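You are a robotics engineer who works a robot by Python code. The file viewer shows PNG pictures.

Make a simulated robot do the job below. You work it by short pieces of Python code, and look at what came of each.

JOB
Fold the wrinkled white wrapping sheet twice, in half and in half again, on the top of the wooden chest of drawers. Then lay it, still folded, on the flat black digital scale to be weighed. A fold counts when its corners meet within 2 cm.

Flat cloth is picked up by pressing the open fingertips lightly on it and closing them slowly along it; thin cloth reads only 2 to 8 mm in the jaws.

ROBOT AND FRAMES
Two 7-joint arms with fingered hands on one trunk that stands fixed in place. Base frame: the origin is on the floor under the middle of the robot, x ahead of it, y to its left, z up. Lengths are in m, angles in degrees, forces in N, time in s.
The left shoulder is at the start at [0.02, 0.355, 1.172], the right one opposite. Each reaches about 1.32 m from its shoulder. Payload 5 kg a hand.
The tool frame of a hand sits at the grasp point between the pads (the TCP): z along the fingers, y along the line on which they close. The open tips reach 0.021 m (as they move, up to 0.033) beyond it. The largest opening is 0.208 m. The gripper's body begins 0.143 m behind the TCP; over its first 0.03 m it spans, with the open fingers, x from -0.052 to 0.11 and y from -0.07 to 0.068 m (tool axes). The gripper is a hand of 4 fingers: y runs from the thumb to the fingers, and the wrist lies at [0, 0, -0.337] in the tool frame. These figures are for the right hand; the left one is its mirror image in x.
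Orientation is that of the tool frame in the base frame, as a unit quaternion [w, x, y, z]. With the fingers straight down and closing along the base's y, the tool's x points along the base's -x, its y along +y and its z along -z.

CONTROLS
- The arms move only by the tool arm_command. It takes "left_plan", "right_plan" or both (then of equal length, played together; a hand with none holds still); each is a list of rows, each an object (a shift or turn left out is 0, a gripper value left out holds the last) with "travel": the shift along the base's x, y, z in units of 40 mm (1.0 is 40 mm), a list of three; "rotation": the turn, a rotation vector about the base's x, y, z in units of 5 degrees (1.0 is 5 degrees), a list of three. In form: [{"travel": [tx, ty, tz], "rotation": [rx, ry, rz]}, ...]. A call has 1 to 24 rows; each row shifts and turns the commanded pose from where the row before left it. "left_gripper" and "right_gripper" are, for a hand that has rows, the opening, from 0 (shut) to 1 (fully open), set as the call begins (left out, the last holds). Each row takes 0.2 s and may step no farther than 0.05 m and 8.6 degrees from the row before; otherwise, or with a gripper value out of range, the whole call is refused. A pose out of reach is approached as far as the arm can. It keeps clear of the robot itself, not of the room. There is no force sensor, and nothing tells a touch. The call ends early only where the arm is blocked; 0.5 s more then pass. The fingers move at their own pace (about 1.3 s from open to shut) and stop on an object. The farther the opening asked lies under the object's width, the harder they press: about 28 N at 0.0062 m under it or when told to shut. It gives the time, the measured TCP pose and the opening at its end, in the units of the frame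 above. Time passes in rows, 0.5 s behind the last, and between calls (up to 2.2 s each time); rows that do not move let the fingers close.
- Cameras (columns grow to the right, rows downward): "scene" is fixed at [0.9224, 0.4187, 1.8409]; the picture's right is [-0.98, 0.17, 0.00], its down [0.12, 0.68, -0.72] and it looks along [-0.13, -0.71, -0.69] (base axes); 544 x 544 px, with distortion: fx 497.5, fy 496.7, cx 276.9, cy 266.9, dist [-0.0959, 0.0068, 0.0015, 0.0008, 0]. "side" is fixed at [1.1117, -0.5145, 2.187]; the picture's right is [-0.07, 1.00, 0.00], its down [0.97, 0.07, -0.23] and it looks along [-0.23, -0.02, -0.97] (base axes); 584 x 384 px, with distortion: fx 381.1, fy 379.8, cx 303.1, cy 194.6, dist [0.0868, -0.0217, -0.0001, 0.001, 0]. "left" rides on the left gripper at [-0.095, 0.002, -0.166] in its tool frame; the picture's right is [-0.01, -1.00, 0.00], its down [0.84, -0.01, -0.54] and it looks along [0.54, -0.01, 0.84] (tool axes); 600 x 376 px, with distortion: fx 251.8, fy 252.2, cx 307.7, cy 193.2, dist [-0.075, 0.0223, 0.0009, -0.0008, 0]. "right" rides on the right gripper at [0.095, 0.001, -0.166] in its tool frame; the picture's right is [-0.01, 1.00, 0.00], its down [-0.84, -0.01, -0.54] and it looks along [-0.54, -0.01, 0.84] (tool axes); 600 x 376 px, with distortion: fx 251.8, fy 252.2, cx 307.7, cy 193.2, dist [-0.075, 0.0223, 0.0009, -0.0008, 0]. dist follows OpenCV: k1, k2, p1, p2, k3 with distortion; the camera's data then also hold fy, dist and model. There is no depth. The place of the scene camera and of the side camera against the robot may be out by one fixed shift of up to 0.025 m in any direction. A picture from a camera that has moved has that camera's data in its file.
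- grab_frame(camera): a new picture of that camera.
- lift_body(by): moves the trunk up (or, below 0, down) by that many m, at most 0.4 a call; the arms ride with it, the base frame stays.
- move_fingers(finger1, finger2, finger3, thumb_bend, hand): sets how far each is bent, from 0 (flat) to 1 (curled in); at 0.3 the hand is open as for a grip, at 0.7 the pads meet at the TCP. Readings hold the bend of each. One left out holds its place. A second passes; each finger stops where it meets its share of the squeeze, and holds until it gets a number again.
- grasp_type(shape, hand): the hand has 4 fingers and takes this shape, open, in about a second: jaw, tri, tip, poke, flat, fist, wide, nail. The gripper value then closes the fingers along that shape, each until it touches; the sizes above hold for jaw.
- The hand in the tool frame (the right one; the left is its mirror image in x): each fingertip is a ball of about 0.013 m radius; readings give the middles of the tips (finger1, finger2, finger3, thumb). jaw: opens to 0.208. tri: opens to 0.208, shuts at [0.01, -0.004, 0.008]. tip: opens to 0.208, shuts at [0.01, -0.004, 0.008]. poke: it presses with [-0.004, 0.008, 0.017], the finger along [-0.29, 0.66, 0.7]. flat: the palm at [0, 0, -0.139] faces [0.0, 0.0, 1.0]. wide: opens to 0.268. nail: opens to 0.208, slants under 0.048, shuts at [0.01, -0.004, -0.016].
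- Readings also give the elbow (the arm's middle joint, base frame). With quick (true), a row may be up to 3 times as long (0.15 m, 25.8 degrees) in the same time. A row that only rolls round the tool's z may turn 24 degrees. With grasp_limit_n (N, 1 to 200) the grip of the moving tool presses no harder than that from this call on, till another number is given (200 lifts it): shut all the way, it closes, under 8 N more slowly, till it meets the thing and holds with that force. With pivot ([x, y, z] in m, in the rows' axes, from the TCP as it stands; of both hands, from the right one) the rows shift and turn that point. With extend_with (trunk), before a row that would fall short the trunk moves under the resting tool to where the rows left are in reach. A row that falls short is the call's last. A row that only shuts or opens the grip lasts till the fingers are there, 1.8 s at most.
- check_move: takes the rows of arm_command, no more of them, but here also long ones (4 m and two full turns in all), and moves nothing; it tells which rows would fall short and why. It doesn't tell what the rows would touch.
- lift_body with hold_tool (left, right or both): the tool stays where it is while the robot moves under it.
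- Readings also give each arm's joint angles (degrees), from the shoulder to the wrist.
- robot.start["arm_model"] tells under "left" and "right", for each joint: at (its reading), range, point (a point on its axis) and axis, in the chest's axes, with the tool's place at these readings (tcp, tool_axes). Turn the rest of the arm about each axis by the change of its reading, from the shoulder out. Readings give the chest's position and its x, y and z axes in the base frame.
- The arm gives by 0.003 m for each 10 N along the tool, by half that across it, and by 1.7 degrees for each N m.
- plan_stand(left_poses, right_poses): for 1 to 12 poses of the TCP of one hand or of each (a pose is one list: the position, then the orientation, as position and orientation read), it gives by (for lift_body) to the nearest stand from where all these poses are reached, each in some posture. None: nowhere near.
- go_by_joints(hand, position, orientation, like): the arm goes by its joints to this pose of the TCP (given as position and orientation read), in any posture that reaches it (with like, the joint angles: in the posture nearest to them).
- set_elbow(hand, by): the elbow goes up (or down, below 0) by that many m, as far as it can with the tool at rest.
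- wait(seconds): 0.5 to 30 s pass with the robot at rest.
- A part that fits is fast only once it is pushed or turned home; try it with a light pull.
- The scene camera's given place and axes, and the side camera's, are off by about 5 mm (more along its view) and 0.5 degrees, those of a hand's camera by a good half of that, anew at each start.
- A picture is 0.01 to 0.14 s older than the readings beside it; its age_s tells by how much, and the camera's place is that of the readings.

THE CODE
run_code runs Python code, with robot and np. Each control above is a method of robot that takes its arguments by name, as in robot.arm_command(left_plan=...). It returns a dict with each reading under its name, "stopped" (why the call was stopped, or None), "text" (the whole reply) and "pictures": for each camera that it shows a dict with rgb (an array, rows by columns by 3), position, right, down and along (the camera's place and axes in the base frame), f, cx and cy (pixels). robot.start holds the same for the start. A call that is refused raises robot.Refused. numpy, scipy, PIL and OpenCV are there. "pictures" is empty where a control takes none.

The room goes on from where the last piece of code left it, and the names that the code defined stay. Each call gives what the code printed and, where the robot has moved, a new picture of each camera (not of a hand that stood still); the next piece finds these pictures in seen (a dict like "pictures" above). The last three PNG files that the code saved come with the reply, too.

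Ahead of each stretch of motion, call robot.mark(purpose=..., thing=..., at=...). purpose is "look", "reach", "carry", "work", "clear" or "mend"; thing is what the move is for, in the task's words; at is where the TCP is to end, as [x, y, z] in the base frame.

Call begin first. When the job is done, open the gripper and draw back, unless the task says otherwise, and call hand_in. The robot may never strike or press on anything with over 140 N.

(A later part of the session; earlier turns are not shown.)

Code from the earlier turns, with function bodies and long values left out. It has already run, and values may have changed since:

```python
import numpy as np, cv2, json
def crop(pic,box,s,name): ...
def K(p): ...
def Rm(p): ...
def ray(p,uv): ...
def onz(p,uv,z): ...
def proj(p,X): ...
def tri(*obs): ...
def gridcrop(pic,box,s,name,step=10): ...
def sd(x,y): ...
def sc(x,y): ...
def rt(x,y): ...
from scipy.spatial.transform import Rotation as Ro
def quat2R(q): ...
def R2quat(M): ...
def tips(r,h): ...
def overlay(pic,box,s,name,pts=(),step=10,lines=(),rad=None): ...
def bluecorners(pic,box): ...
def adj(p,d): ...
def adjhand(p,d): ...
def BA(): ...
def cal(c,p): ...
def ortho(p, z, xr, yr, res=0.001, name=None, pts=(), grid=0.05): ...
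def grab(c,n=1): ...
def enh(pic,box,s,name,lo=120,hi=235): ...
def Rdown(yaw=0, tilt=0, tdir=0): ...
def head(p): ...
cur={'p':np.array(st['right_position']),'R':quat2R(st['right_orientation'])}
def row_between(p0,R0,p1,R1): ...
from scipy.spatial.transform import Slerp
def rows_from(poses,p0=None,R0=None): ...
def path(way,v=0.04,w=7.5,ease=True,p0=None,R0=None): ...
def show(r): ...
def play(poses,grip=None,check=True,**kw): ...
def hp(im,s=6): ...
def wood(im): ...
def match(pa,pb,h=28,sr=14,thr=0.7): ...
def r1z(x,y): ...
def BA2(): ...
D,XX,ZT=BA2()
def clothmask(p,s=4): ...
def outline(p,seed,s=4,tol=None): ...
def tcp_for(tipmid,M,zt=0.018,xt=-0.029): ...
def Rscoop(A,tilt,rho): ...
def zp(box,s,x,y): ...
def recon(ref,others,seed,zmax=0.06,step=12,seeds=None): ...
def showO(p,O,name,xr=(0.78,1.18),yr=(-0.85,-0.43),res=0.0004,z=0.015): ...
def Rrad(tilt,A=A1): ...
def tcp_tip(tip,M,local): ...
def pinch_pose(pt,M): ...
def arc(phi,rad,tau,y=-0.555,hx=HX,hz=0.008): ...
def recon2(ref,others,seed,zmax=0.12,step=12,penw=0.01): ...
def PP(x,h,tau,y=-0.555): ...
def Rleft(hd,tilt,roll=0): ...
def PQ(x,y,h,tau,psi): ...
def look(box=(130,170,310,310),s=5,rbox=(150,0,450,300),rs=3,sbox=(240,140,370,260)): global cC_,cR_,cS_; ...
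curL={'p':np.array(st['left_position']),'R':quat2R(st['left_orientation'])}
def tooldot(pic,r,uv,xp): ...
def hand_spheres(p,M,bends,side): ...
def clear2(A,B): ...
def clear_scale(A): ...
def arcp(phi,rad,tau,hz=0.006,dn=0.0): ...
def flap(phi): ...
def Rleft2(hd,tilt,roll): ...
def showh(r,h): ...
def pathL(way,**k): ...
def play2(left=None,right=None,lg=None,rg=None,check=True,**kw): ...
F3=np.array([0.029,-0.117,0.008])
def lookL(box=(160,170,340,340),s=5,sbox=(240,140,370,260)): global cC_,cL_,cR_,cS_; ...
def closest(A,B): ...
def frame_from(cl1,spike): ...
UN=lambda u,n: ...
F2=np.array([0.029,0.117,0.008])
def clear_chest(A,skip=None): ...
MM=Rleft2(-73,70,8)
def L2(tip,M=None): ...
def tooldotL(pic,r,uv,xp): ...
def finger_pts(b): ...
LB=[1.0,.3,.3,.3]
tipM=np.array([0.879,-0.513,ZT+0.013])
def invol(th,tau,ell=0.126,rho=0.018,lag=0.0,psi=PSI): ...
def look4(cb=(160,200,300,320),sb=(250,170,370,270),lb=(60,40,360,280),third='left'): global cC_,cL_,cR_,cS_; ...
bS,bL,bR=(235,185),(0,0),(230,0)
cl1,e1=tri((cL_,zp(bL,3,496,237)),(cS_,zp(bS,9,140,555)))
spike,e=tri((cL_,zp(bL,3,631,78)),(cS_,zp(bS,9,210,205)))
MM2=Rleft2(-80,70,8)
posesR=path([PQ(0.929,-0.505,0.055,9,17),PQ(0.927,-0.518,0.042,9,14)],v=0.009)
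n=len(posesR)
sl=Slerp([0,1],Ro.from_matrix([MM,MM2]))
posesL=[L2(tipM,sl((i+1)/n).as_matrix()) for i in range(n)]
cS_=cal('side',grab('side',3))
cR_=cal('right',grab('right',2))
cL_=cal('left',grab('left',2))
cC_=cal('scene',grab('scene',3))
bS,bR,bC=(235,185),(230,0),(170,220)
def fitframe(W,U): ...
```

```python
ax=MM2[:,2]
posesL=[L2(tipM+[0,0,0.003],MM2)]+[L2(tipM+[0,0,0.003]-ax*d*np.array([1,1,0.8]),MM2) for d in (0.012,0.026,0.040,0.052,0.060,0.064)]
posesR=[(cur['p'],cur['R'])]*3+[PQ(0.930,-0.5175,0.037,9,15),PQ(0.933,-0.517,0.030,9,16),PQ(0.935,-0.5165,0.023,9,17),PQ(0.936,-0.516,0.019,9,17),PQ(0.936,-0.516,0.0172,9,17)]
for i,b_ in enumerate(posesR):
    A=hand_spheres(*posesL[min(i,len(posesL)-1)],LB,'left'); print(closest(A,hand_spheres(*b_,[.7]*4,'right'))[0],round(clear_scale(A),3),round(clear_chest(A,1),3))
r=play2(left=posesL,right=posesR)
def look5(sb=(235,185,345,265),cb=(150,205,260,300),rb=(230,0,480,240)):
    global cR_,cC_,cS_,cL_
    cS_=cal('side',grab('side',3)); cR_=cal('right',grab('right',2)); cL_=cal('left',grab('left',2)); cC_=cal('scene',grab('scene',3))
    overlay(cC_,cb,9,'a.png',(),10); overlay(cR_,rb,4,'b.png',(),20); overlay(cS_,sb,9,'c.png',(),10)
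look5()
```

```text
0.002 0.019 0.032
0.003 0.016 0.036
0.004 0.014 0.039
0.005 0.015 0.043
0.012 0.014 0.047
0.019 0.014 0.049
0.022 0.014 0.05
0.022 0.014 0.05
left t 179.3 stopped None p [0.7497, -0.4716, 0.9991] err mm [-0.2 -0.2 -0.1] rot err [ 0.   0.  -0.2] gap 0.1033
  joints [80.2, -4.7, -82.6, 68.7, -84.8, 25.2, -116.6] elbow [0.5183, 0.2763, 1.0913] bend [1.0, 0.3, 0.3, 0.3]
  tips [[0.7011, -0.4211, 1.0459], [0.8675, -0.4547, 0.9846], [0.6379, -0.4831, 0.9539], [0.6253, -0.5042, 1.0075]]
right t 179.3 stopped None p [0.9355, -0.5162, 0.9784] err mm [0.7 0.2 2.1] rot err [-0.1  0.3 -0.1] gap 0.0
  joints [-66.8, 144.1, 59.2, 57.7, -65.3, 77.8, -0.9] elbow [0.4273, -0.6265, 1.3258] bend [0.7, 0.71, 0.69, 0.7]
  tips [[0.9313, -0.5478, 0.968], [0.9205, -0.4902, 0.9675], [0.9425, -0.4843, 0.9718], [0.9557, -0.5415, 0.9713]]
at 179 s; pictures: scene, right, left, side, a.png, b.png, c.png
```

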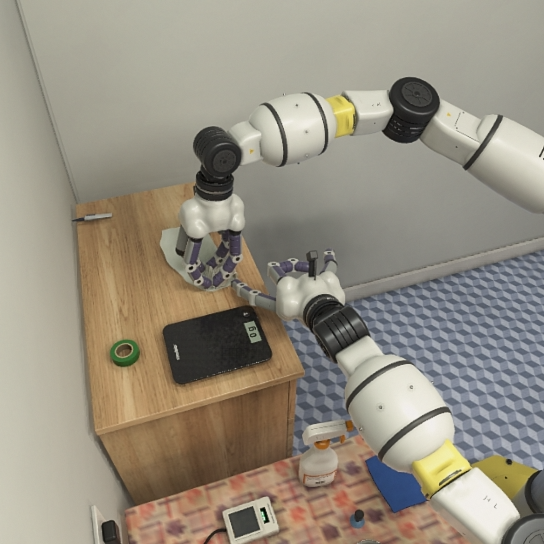

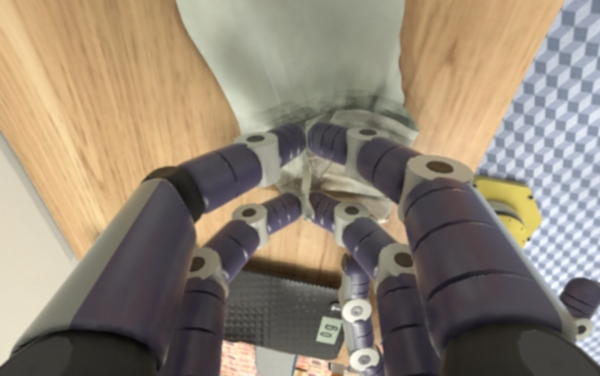

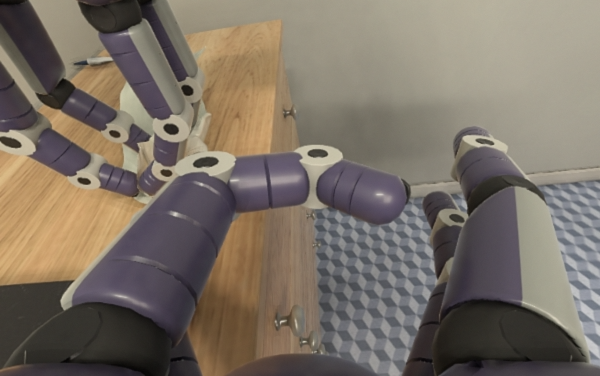

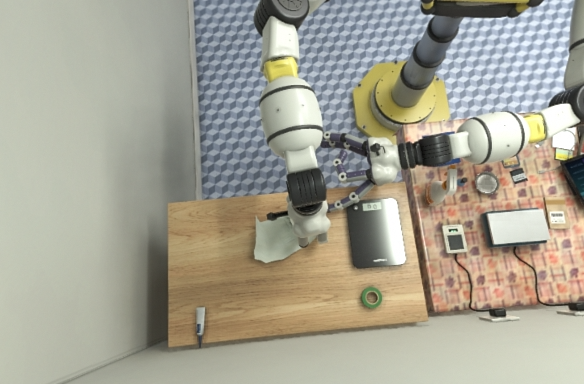

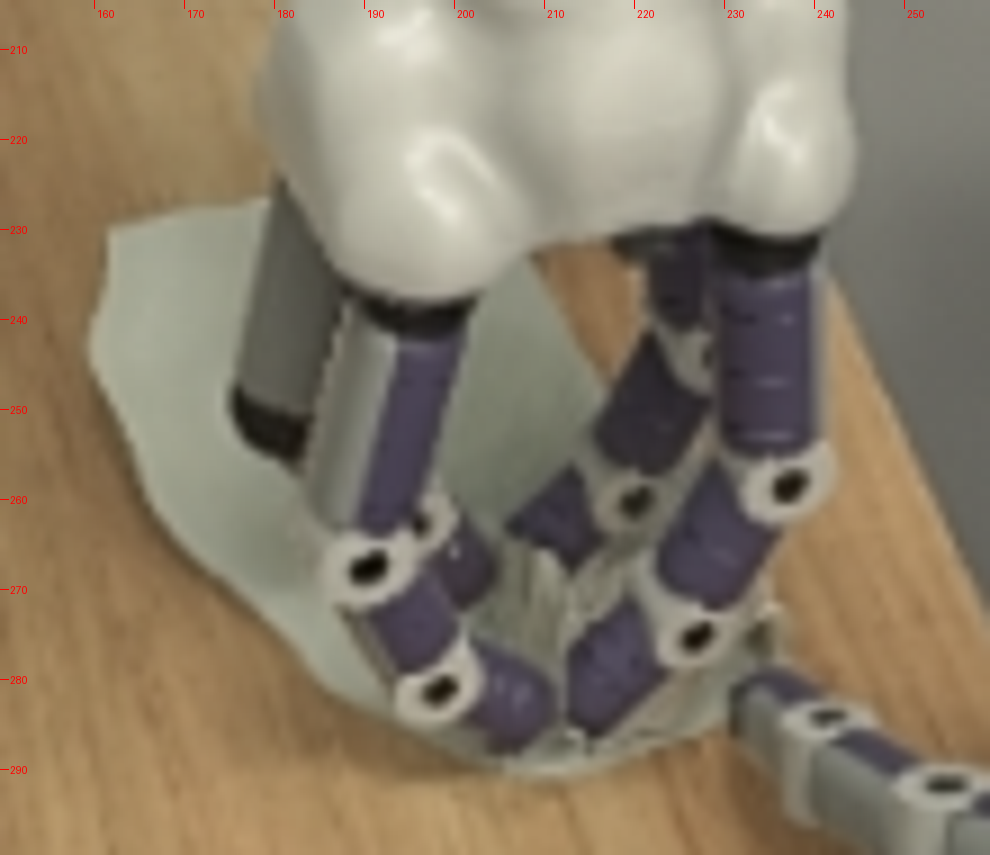

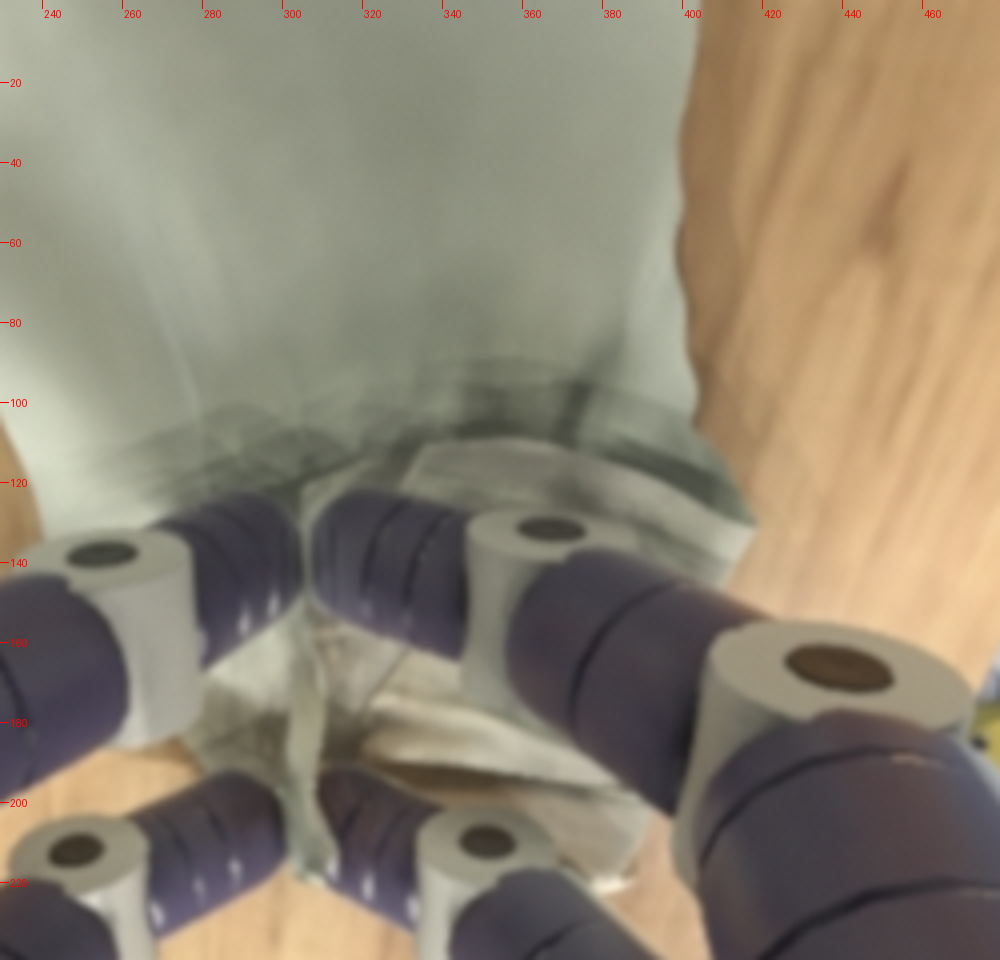

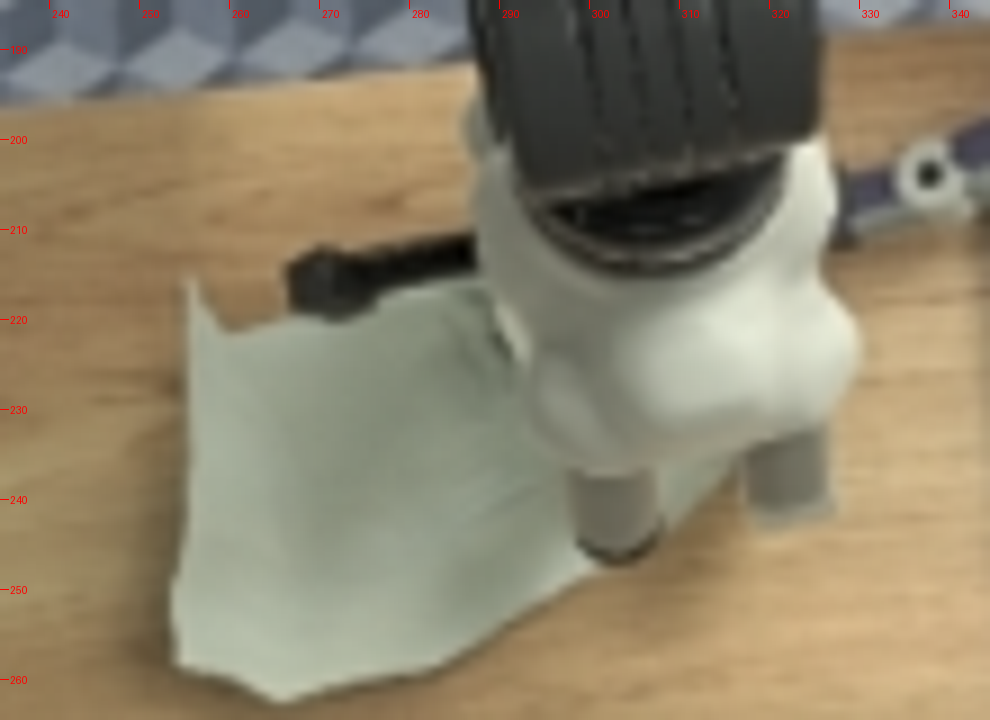

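```python
bS,bR,bC=(235,185),(230,0),(150,205)
print('loop left',tri((cC_,zp(bC,9,775,605)),(cR_,zp(bR,4,625,882))))
for uv in [(755,525),(728,585),(650,810),(635,865)]: print([onz(cR_,zp(bR,4,*uv),ZT+h)[:2].round(3).tolist() for h in (0.01,0.02,0.03)])
print('cl1',tri((cC_,zp(bC,9,106,230)),(cS_,zp(bS,9,176,666))),'A',tri((cC_,zp(bC,9,88,350)),(cS_,zp(bS,9,280,704))))
for uv in [(330,690),(440,748),(540,778),(620,765),(725,720)]: print('scene edge',[onz(cC_,zp(bC,9,*uv),ZT+h)[:2].round(3).tolist() for h in (0.003,0.012)])
ortho(cR_,ZT+0.015,(0.80,1.04),(-0.66,-0.42),0.0003,'a.png');
```

```text
loop left (array([ 0.8647025 , -0.50631684,  0.97676858]), [array([ 0., -0.]), array([-0.1, -0. ])])
[[0.871, -0.575], [0.874, -0.577], [0.878, -0.579]]
[[0.87, -0.563], [0.873, -0.566], [0.877, -0.569]]
[[0.861, -0.515], [0.865, -0.52], [0.87, -0.526]]
[[0.858, -0.501], [0.862, -0.507], [0.867, -0.514]]
cl1 (array([ 1.04762111, -0.67767444,  1.00068253]), [array([ 0.1, -0. ]), array([-0. ,  0.1])]) A (array([ 1.05645822, -0.6426372 ,  0.98355006]), [array([-0.3,  0.1]), array([-0. , -0.2])])
scene edge [[0.992, -0.516], [0.991, -0.507]]
scene edge [[0.962, -0.488], [0.962, -0.479]]
scene edge [[0.936, -0.472], [0.935, -0.463]]
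scene edge [[0.913, -0.473], [0.913, -0.464]]
scene edge [[0.882, -0.486], [0.883, -0.477]]
at 179 s; pictures: a.png
```

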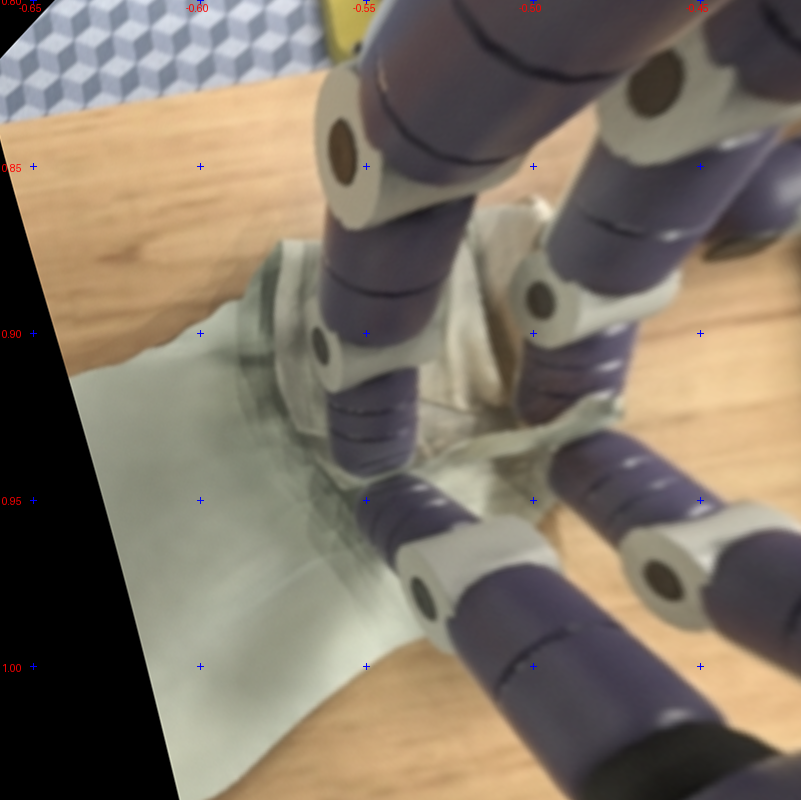

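```python
MM3=Rleft2(-76,68,6)
tipC=np.array([0.867,-0.524,ZT+0.0145])
way=[L2([0.850,-0.475,ZT+0.044],MM2),L2([0.846,-0.520,ZT+0.044],MM3),L2([0.858,-0.523,ZT+0.031],MM3),L2(tipC,MM3)]
posesL=pathL(way[:2],v=0.02)+path(way[2:],v=0.008,p0=way[1][0],R0=MM3)
Bn=hand_spheres(cur['p'],cur['R'],[.7]*4,'right')
for a_ in posesL:
    A=hand_spheres(*a_,LB,'left'); print(a_[0].round(3),closest(A,Bn),round(clear_scale(A),3),round(clear_chest(A,1),3))
print(robot.check_move(left_plan=rows_from(posesL,curL['p'],curL['R']))['text'])
```

```text
[ 0.743 -0.477  1.003] (np.float64(0.02), 1, [0.861, -0.459, 0.989], 1, [0.879, -0.503, 0.994]) 0.019 0.054
[ 0.732 -0.489  1.009] (np.float64(0.013), 1, [0.851, -0.471, 0.994], 1, [0.874, -0.505, 1.002]) 0.029 0.063
[ 0.731 -0.503  1.011] (np.float64(0.005), 1, [0.849, -0.483, 0.996], 1, [0.874, -0.505, 1.002]) 0.036 0.068
[ 0.73  -0.52   1.013] (np.float64(-0.001), 1, [0.848, -0.497, 0.996], 1, [0.869, -0.506, 1.01]) 0.044 0.072
[ 0.73  -0.538  1.014] (np.float64(-0.001), 1, [0.846, -0.512, 0.996], 1, [0.869, -0.506, 1.01]) 0.054 0.077
[ 0.73  -0.548  1.014] (np.float64(0.0), 1, [0.841, -0.506, 1.001], 1, [0.865, -0.508, 1.017]) 0.06 0.079
[ 0.733 -0.549  1.011] (np.float64(-0.001), 1, [0.844, -0.507, 0.999], 1, [0.869, -0.506, 1.01]) 0.058 0.076
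[ 0.738 -0.55   1.006] (np.float64(-0.002), 1, [0.849, -0.508, 0.993], 1, [0.869, -0.506, 1.01]) 0.054 0.069
[ 0.742 -0.551  1.   ] (np.float64(-0.003), 1, [0.854, -0.509, 0.988], 1, [0.874, -0.505, 1.002]) 0.05 0.062
[ 0.746 -0.551  0.994] (np.float64(-0.003), 1, [0.853, -0.495, 0.988], 1, [0.874, -0.505, 1.002]) 0.045 0.055
[ 0.749 -0.552  0.988] (np.float64(-0.003), 1, [0.856, -0.496, 0.981], 1, [0.879, -0.503, 0.994]) 0.041 0.048
[ 0.751 -0.552  0.984] (np.float64(-0.002), 1, [0.858, -0.496, 0.978], 1, [0.883, -0.502, 0.987]) 0.039 0.044
every row is in reach
left fingertips at the last pose, as now bent (base frame): [[0.701, -0.508, 1.034], [0.868, -0.525, 0.966], [0.64, -0.572, 0.943], [0.631, -0.595, 0.997]]
at 179 s; pictures: scene, side
```

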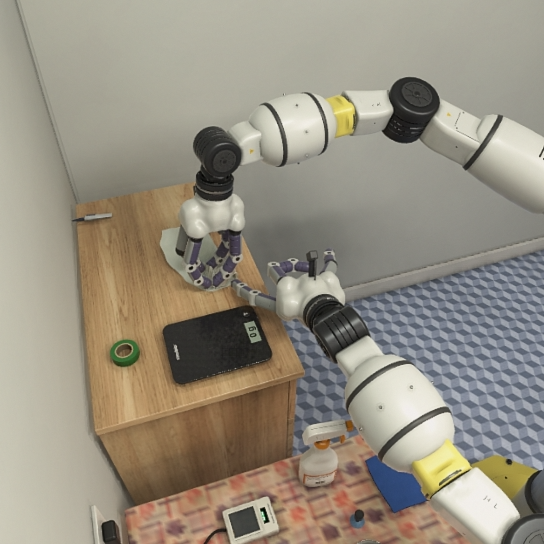

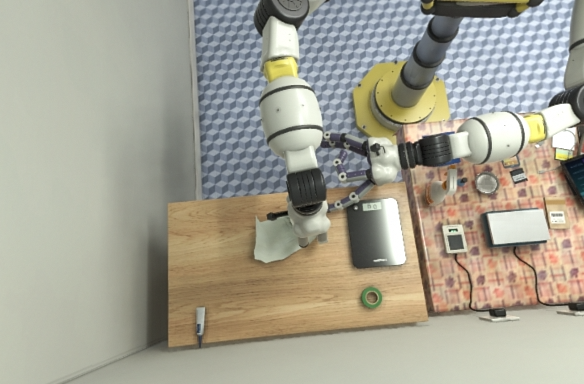

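```python
robot.mark(purpose='clear',thing='wrinkled white wrapping sheet',at=[0.94,-0.52,ZT+0.11])
r=play2(right=[PQ(0.936,-0.516,0.024,9,17),PQ(0.937,-0.516,0.036,9,17),PQ(0.937,-0.516,0.05,9,17)],rg=0.07)
r=play2(right=path([PQ(0.935,-0.525,0.115,12,18)],v=0.025),rg=0.25)
look5()
```

```text
right t 180.5 stopped None p [0.9372, -0.5171, 1.0079] err mm [ 1.4 -0.7 -1.2] rot err [ 0.1  0.2 -0.3] gap 0.0152
  joints [-65.1, 144.8, 59.1, 56.0, -64.1, 79.8, -1.9] elbow [0.4211, -0.621, 1.3393] bend [0.67, 0.67, 0.67, 0.67]
  tips [[0.9277, -0.5507, 0.9966], [0.9103, -0.4948, 0.9948], [0.95, -0.483, 1.0028], [0.9671, -0.5387, 1.0019]]
right t 181.8 stopped None p [0.9334, -0.5255, 1.0738] err mm [-0.   0.  -0.2] rot err [ 0.1  0.3 -0.2] gap 0.0505
  joints [-60.8, 143.8, 58.8, 56.1, -62.8, 80.9, -3.8] elbow [0.4067, -0.631, 1.3641] bend [0.6, 0.6, 0.6, 0.61]
  tips [[0.9071, -0.5637, 1.058], [0.8897, -0.5086, 1.0571], [0.9626, -0.4853, 1.0728], [0.9795, -0.5423, 1.0729]]
at 182 s; pictures: scene, right, side, a.png, b.png, c.png
```

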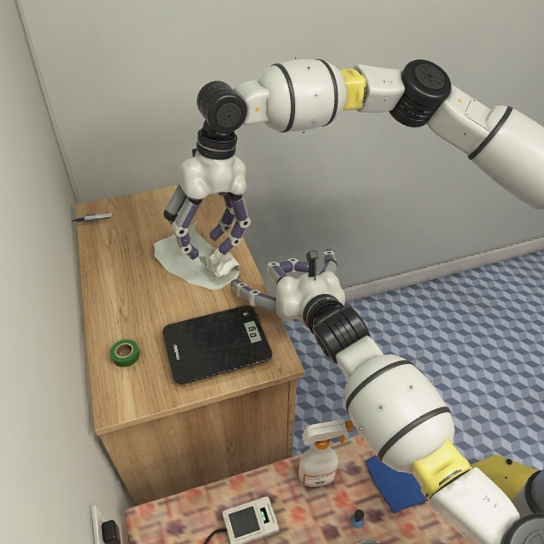

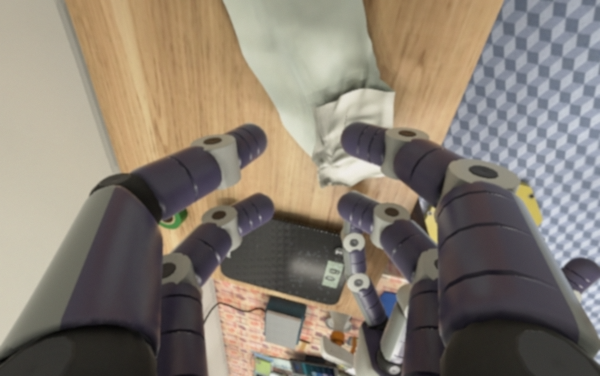

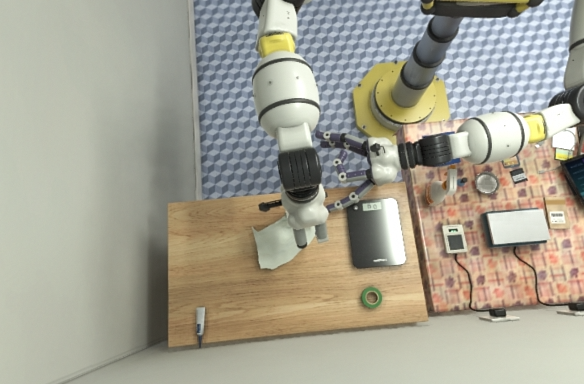

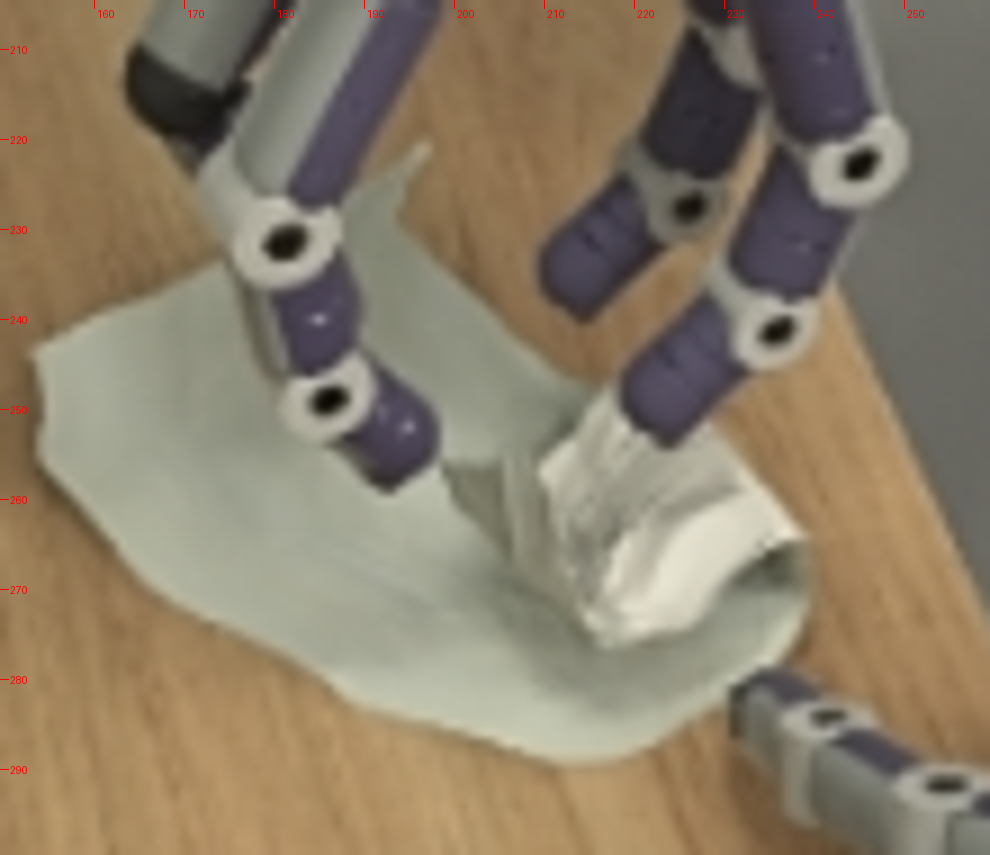

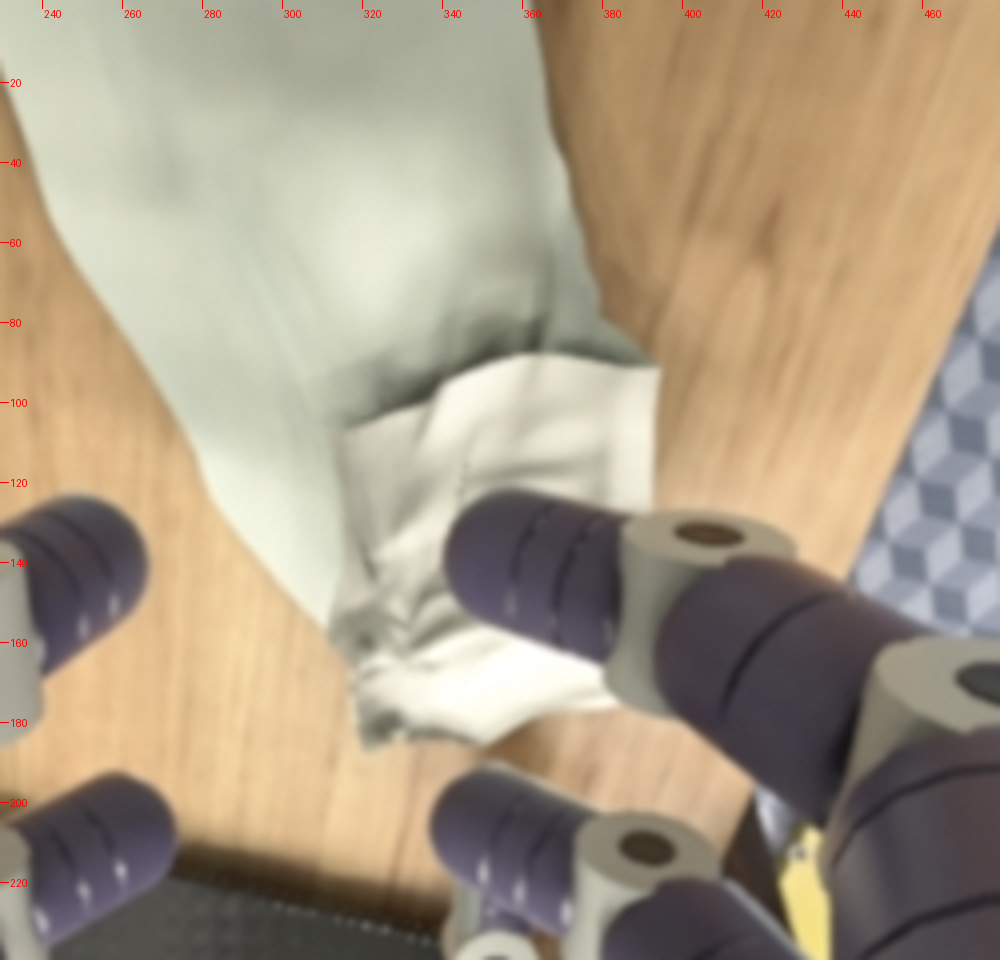

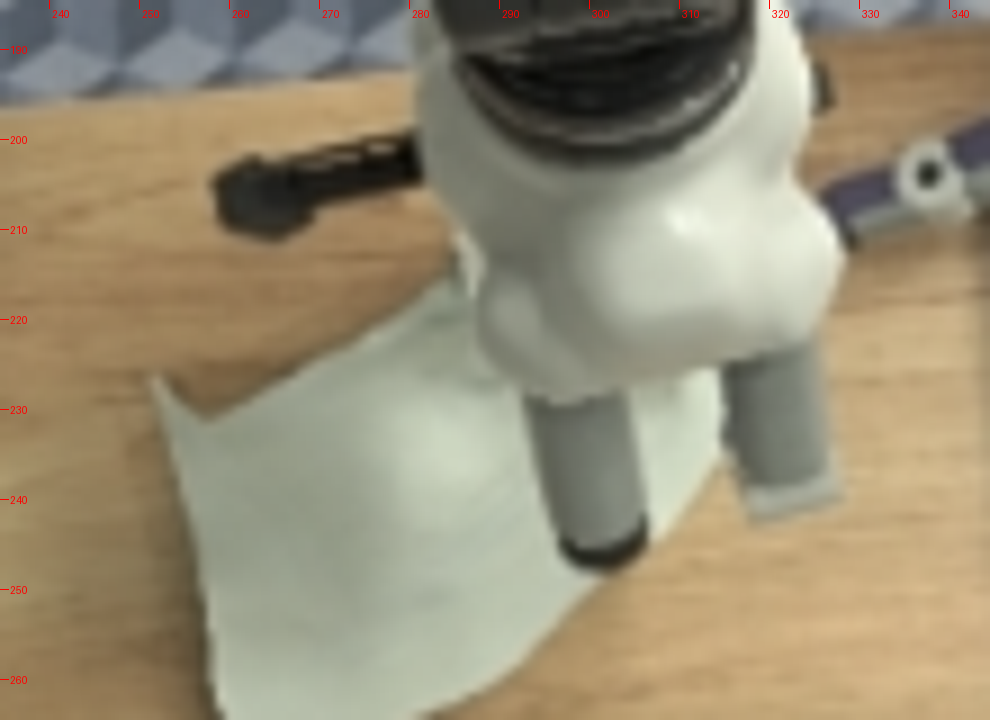

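```python
cS_=cal('side',grab('side',3)); cR_=cal('right',grab('right',3)); cL_=cal('left',grab('left',3)); cC_=cal('scene',grab('scene',4))
overlay(cC_,(190,235,250,295),16,'a.png',(),10); overlay(cR_,(295,75,405,200),8,'b.png',(),10); overlay(cL_,(100,60,240,220),6,'c.png',(),10)
```

```text
at 182 s; pictures: a.png, b.png, c.png
```

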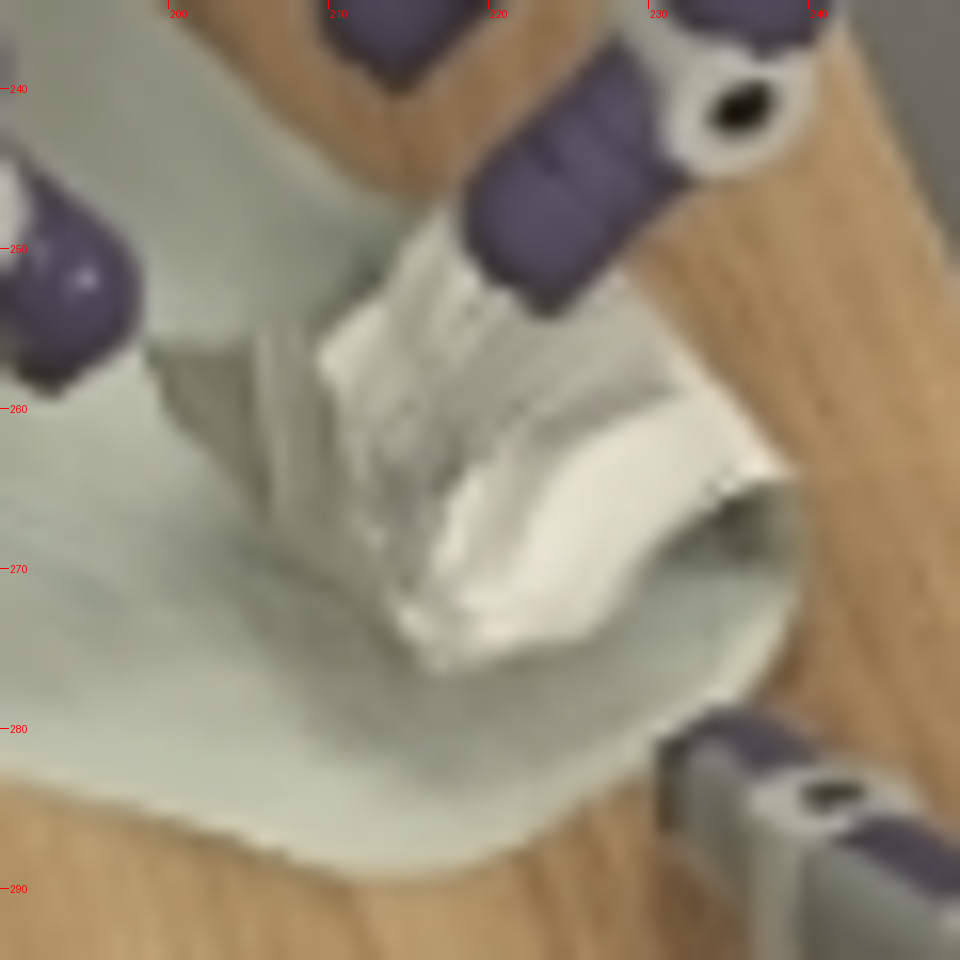

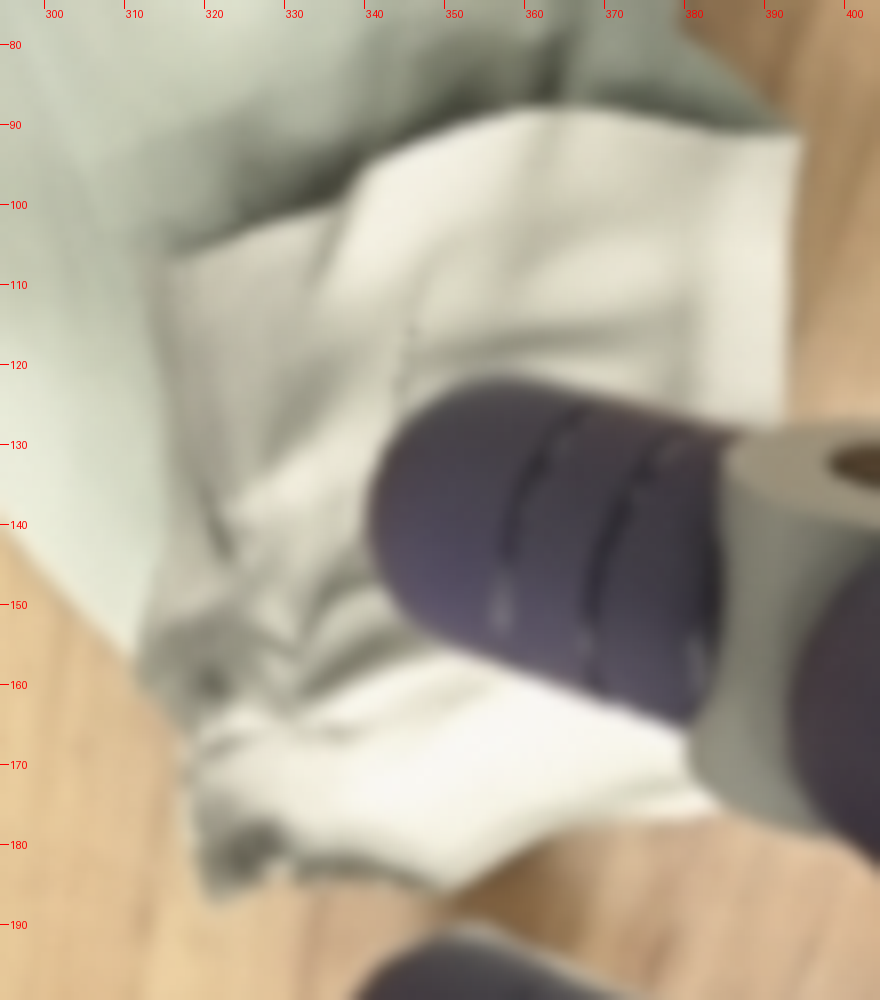

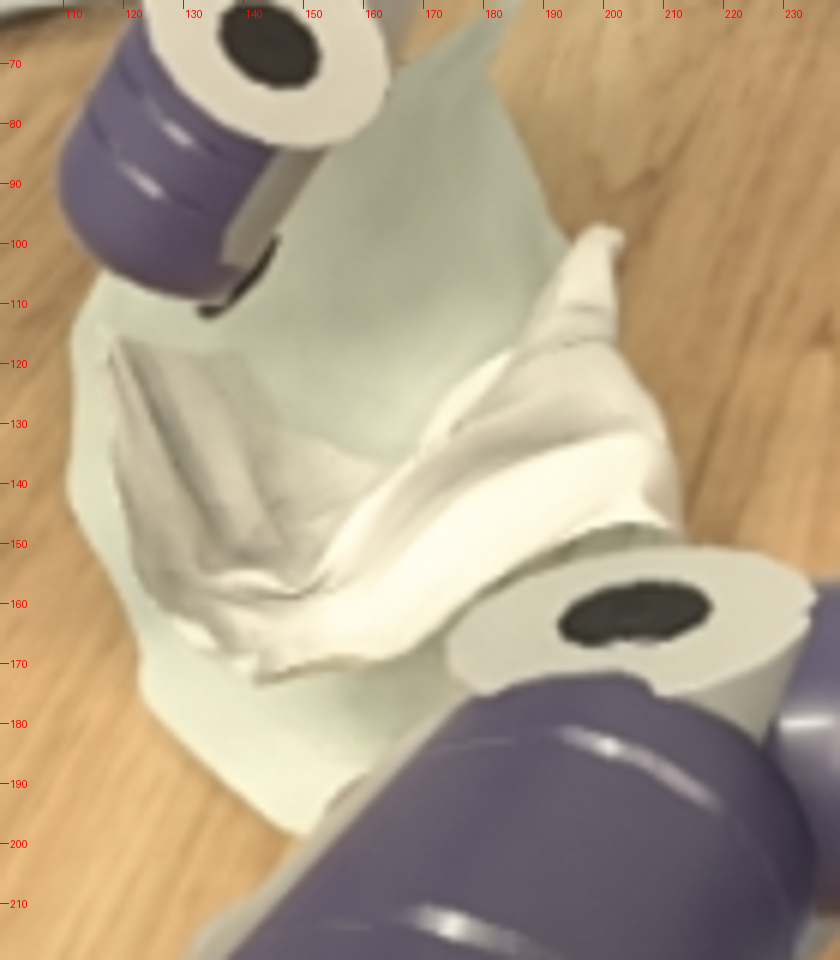

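```python
zC=lambda x,y: zp((190,235),16,x,y); zR=lambda x,y: zp((295,75),8,x,y); zL=lambda x,y: zp((100,60),6,x,y)
def pr(n,*o):
    X,e=tri(*o); print(n,X.round(3),'h',round((X[2]-ZT)*1000),[v.tolist() for v in e]); return X
cl3=pr('cl3',(cC_,zC(145,340)),(cL_,zL(112,340)))
print(proj(cR_,cl3))
pr('cl2',(cR_,zR(140,258)),(cL_,zL(238,350)))
pr('leftend',(cC_,zC(440,675)),(cL_,zL(258,687)),(cR_,zR(215,905)))
pr('bump',(cC_,zC(590,635)),(cL_,zL(385,660)),(cR_,zR(452,892)))
pr('loopL',(cC_,zC(745,480)),(cL_,zL(635,522)))
pr('loopR',(cR_,zR(803,133)),(cL_,zL(622,232)))
pr('K2',(cC_,zC(400,882)),(cL_,zL(300,835)))
pr('C',(cC_,zp((150,205),9,355,705)),(cL_,zL(140,700)))
overlay(cS_,(235,195,345,285),8,'c.png',(),10)
```

```text
cl3 [ 0.953 -0.537  1.017] h 66 [[-0.0, 0.1], [-0.0, -0.3]]
[[300.65521868 133.38167812]]
cl2 [ 0.952 -0.557  0.999] h 48 [[-0.5, 0.2], [0.5, -0.1]]
leftend [ 0.912 -0.479  0.993] h 42 [[0.3, 0.3], [-6.7, 0.5], [4.1, -2.2]]
bump [ 0.888 -0.487  0.99 ] h 39 [[0.6, -0.2], [0.5, -0.1], [-1.7, -0.3]]
loopL [ 0.861 -0.523  0.986] h 34 [[-0.0, 0.0], [-0.0, 0.0]]
loopR [ 0.888 -0.594  0.996] h 45 [[-0.4, 0.1], [0.3, -0.1]]
K2 [ 0.923 -0.477  0.954] h 3 [[-0.2, -0.6], [0.3, 1.4]]
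C [ 0.985 -0.512  0.95 ] h -1 [[0.1, 0.2], [-0.1, -0.5]]
at 182 s; pictures: c.png
```

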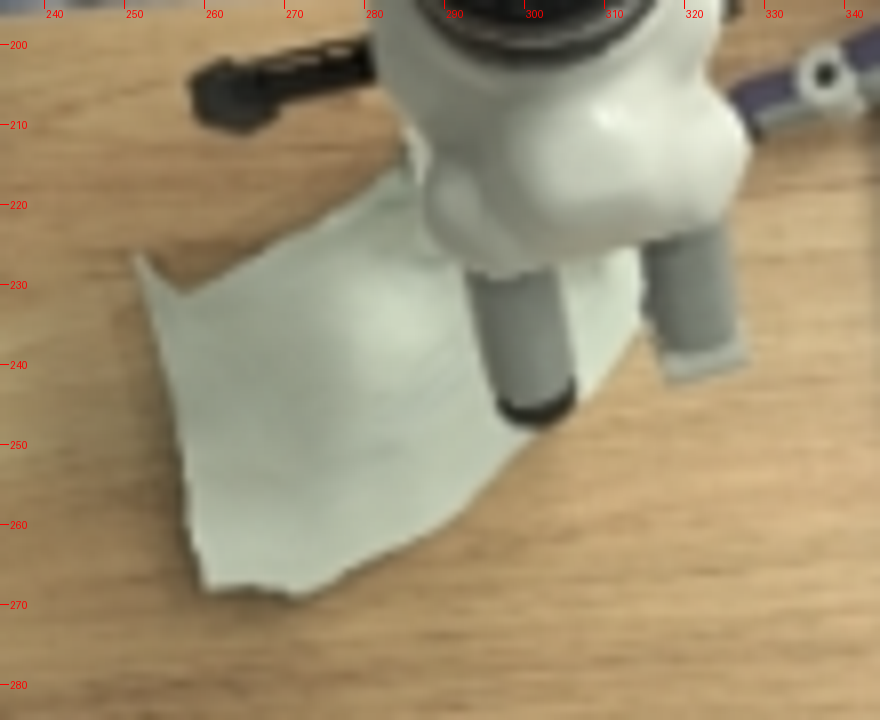

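```python
zS=lambda x,y: zp((235,195),8,x,y); zC0=lambda x,y: zp((150,205),9,x,y)
cl1=pr('cl1',(cC_,zC0(30,354)),(cS_,zS(204,589))); Aa=pr('A',(cC_,zC0(37,455)),(cS_,zS(303,598))); Bb=pr('B',(cC_,zC0(145,585)),(cS_,zS(455,512)))
sp=pr('spike',(cC_,zC0(430,142)),(cS_,zS(132,250)))
a,cen,u_,n_=fitframe([cl1,Aa,Bb,[0.983,-0.515,0],[0.926,-0.477,0]],[(0.116,-0.12),(0.137,-0.084),(0.139,-0.024),(0.1116,0.063),(0.076,0.12)]); print(a,cen)
un=lambda X:(round(float((np.array(X)[:2]-cen)@u_),3),round(float((np.array(X)[:2]-cen)@n_),3))
for n,X in dict(cl1=cl1,A=Aa,B=Bb,sp=sp,cl3=cl3,cl2=[0.952,-0.557],left=[0.912,-0.479],bump=[0.888,-0.487],loopL=[0.861,-0.523],loopR=[0.888,-0.594],K2=[0.926,-0.477]).items(): print(n,un(X))
ortho(cR_,ZT+0.036,(0.80,1.04),(-0.66,-0.42),0.0003,'a.png',pts=[UN(0,0.11),UN(0,0.02),UN(0.085,0.112),UN(0.008,0.012)]);
```

```text
cl1 [ 1.075 -0.66   0.97 ] h 19 [[0.2, -0.0], [-0.0, 0.2]]
A [ 1.075 -0.621  0.963] h 12 [[-0.2, 0.1], [-0.0, -0.1]]
B [ 1.04  -0.563  0.96 ] h 9 [[1.1, -0.3], [0.1, 1.0]]
spike [ 0.948 -0.697  1.006] h 55 [[0.3, -0.1], [-0.0, 0.3]]
30.091828996335476 [ 0.91491196 -0.6175838 ]
cl1 (0.117, -0.117)
A (0.136, -0.083)
B (0.136, -0.016)
sp (-0.011, -0.085)
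cl3 (0.073, 0.051)
cl2 (0.062, 0.034)
left (0.067, 0.121)
bump (0.042, 0.126)
loopL (0.001, 0.109)
loopR (-0.011, 0.034)
K2 (0.08, 0.116)
at 182 s; pictures: a.png
```

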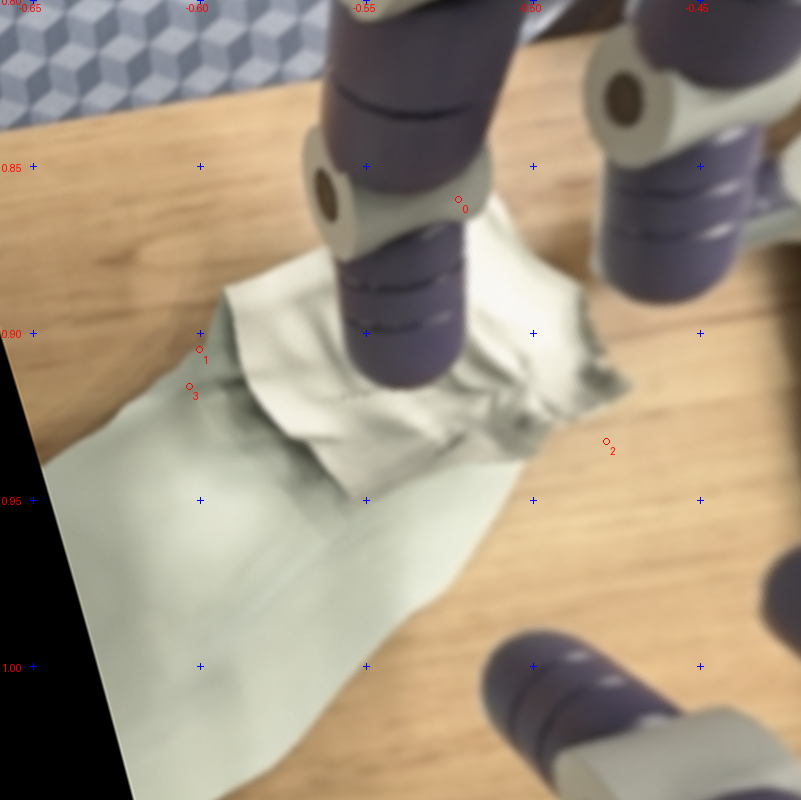

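```python
NP=np.array([0,0.117,0.008])   # middle of the near pair, hand open
def NO(x,y,h,tau,psi):
    M=Rrad(tau,psi); return (np.array([x,y,ZT+h])-M@NP,M)
q0=UN(0.050,0.073); q1=UN(0.055,0.073); print(q0,q1)
pin=[NO(q0[0],q0[1],0.085,24,23)]
posesR=path(pin,v=0.03); posesR=posesR+[posesR[-1]]*max(0,6-len(posesR))
posesR+=path([NO(q0[0],q0[1],0.05,24,23),NO(q1[0],q1[1],0.0155,24,23)],v=0.014,p0=pin[0][0],R0=pin[0][1])
posesL=pathL([L2([0.822,-0.44,ZT+0.062],MM2)],v=0.02)
qd=np.array([0.902,-0.482])
drag=path([NO(qd[0],qd[1],0.0155,22,5)],v=0.013,w=3.5,p0=posesR[-1][0],R0=posesR[-1][1])
AL=hand_spheres(*posesL[-1],LB,'left')
print([closest(AL,hand_spheres(*q,[.3]*4,'right'))[0] for q in (posesR+drag)[::3]], min(clear_scale(hand_spheres(*q,[.3]*4,'right')) for q in drag))
print(len(posesR),robot.check_move(right_plan=rows_from(posesR+drag))['text'])
```

```text
[ 0.92157183 -0.52935316] [ 0.92589795 -0.52684623]
[np.float64(0.068), np.float64(0.078), np.float64(0.083), np.float64(0.075), np.float64(0.072), np.float64(0.051), np.float64(0.039)] 0.05024630914490309
12 every row is in reach
right fingertips at the last pose, as now bent (base frame): [[0.977, -0.505, 0.996], [0.972, -0.447, 0.995], [1.044, -0.44, 1.024], [1.049, -0.499, 1.024]]
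at 182 s; pictures: scene, side
```

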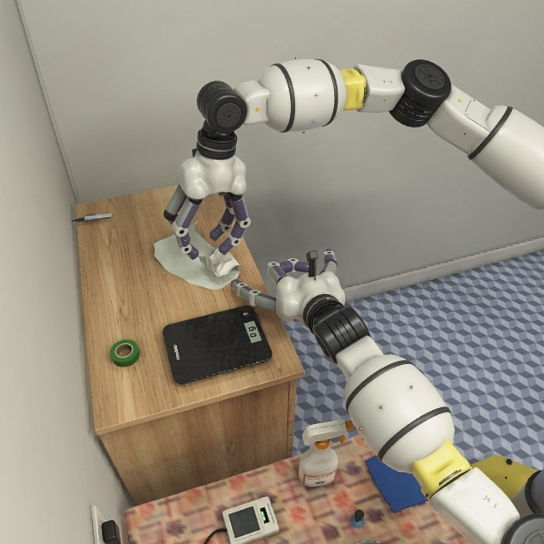

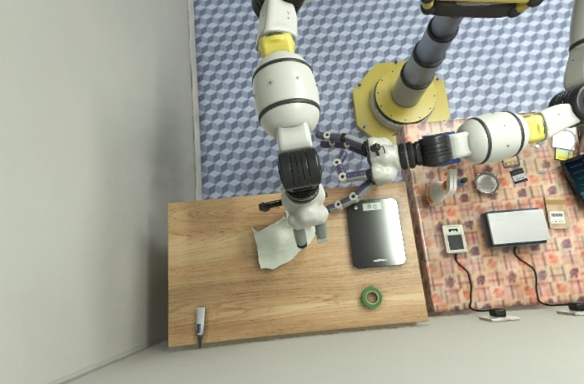

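```python
import inspect
look5()
from PIL import Image
Image.fromarray(np.asarray(cR_['rgb']).astype(np.uint8)).resize((1200,752),Image.LANCZOS).save('b.png')
print(NP,F2,F3)
```

```text
[0.    0.117 0.008] [0.029 0.117 0.008] [ 0.029 -0.117  0.008]
at 182 s; pictures: a.png, c.png, b.png
```

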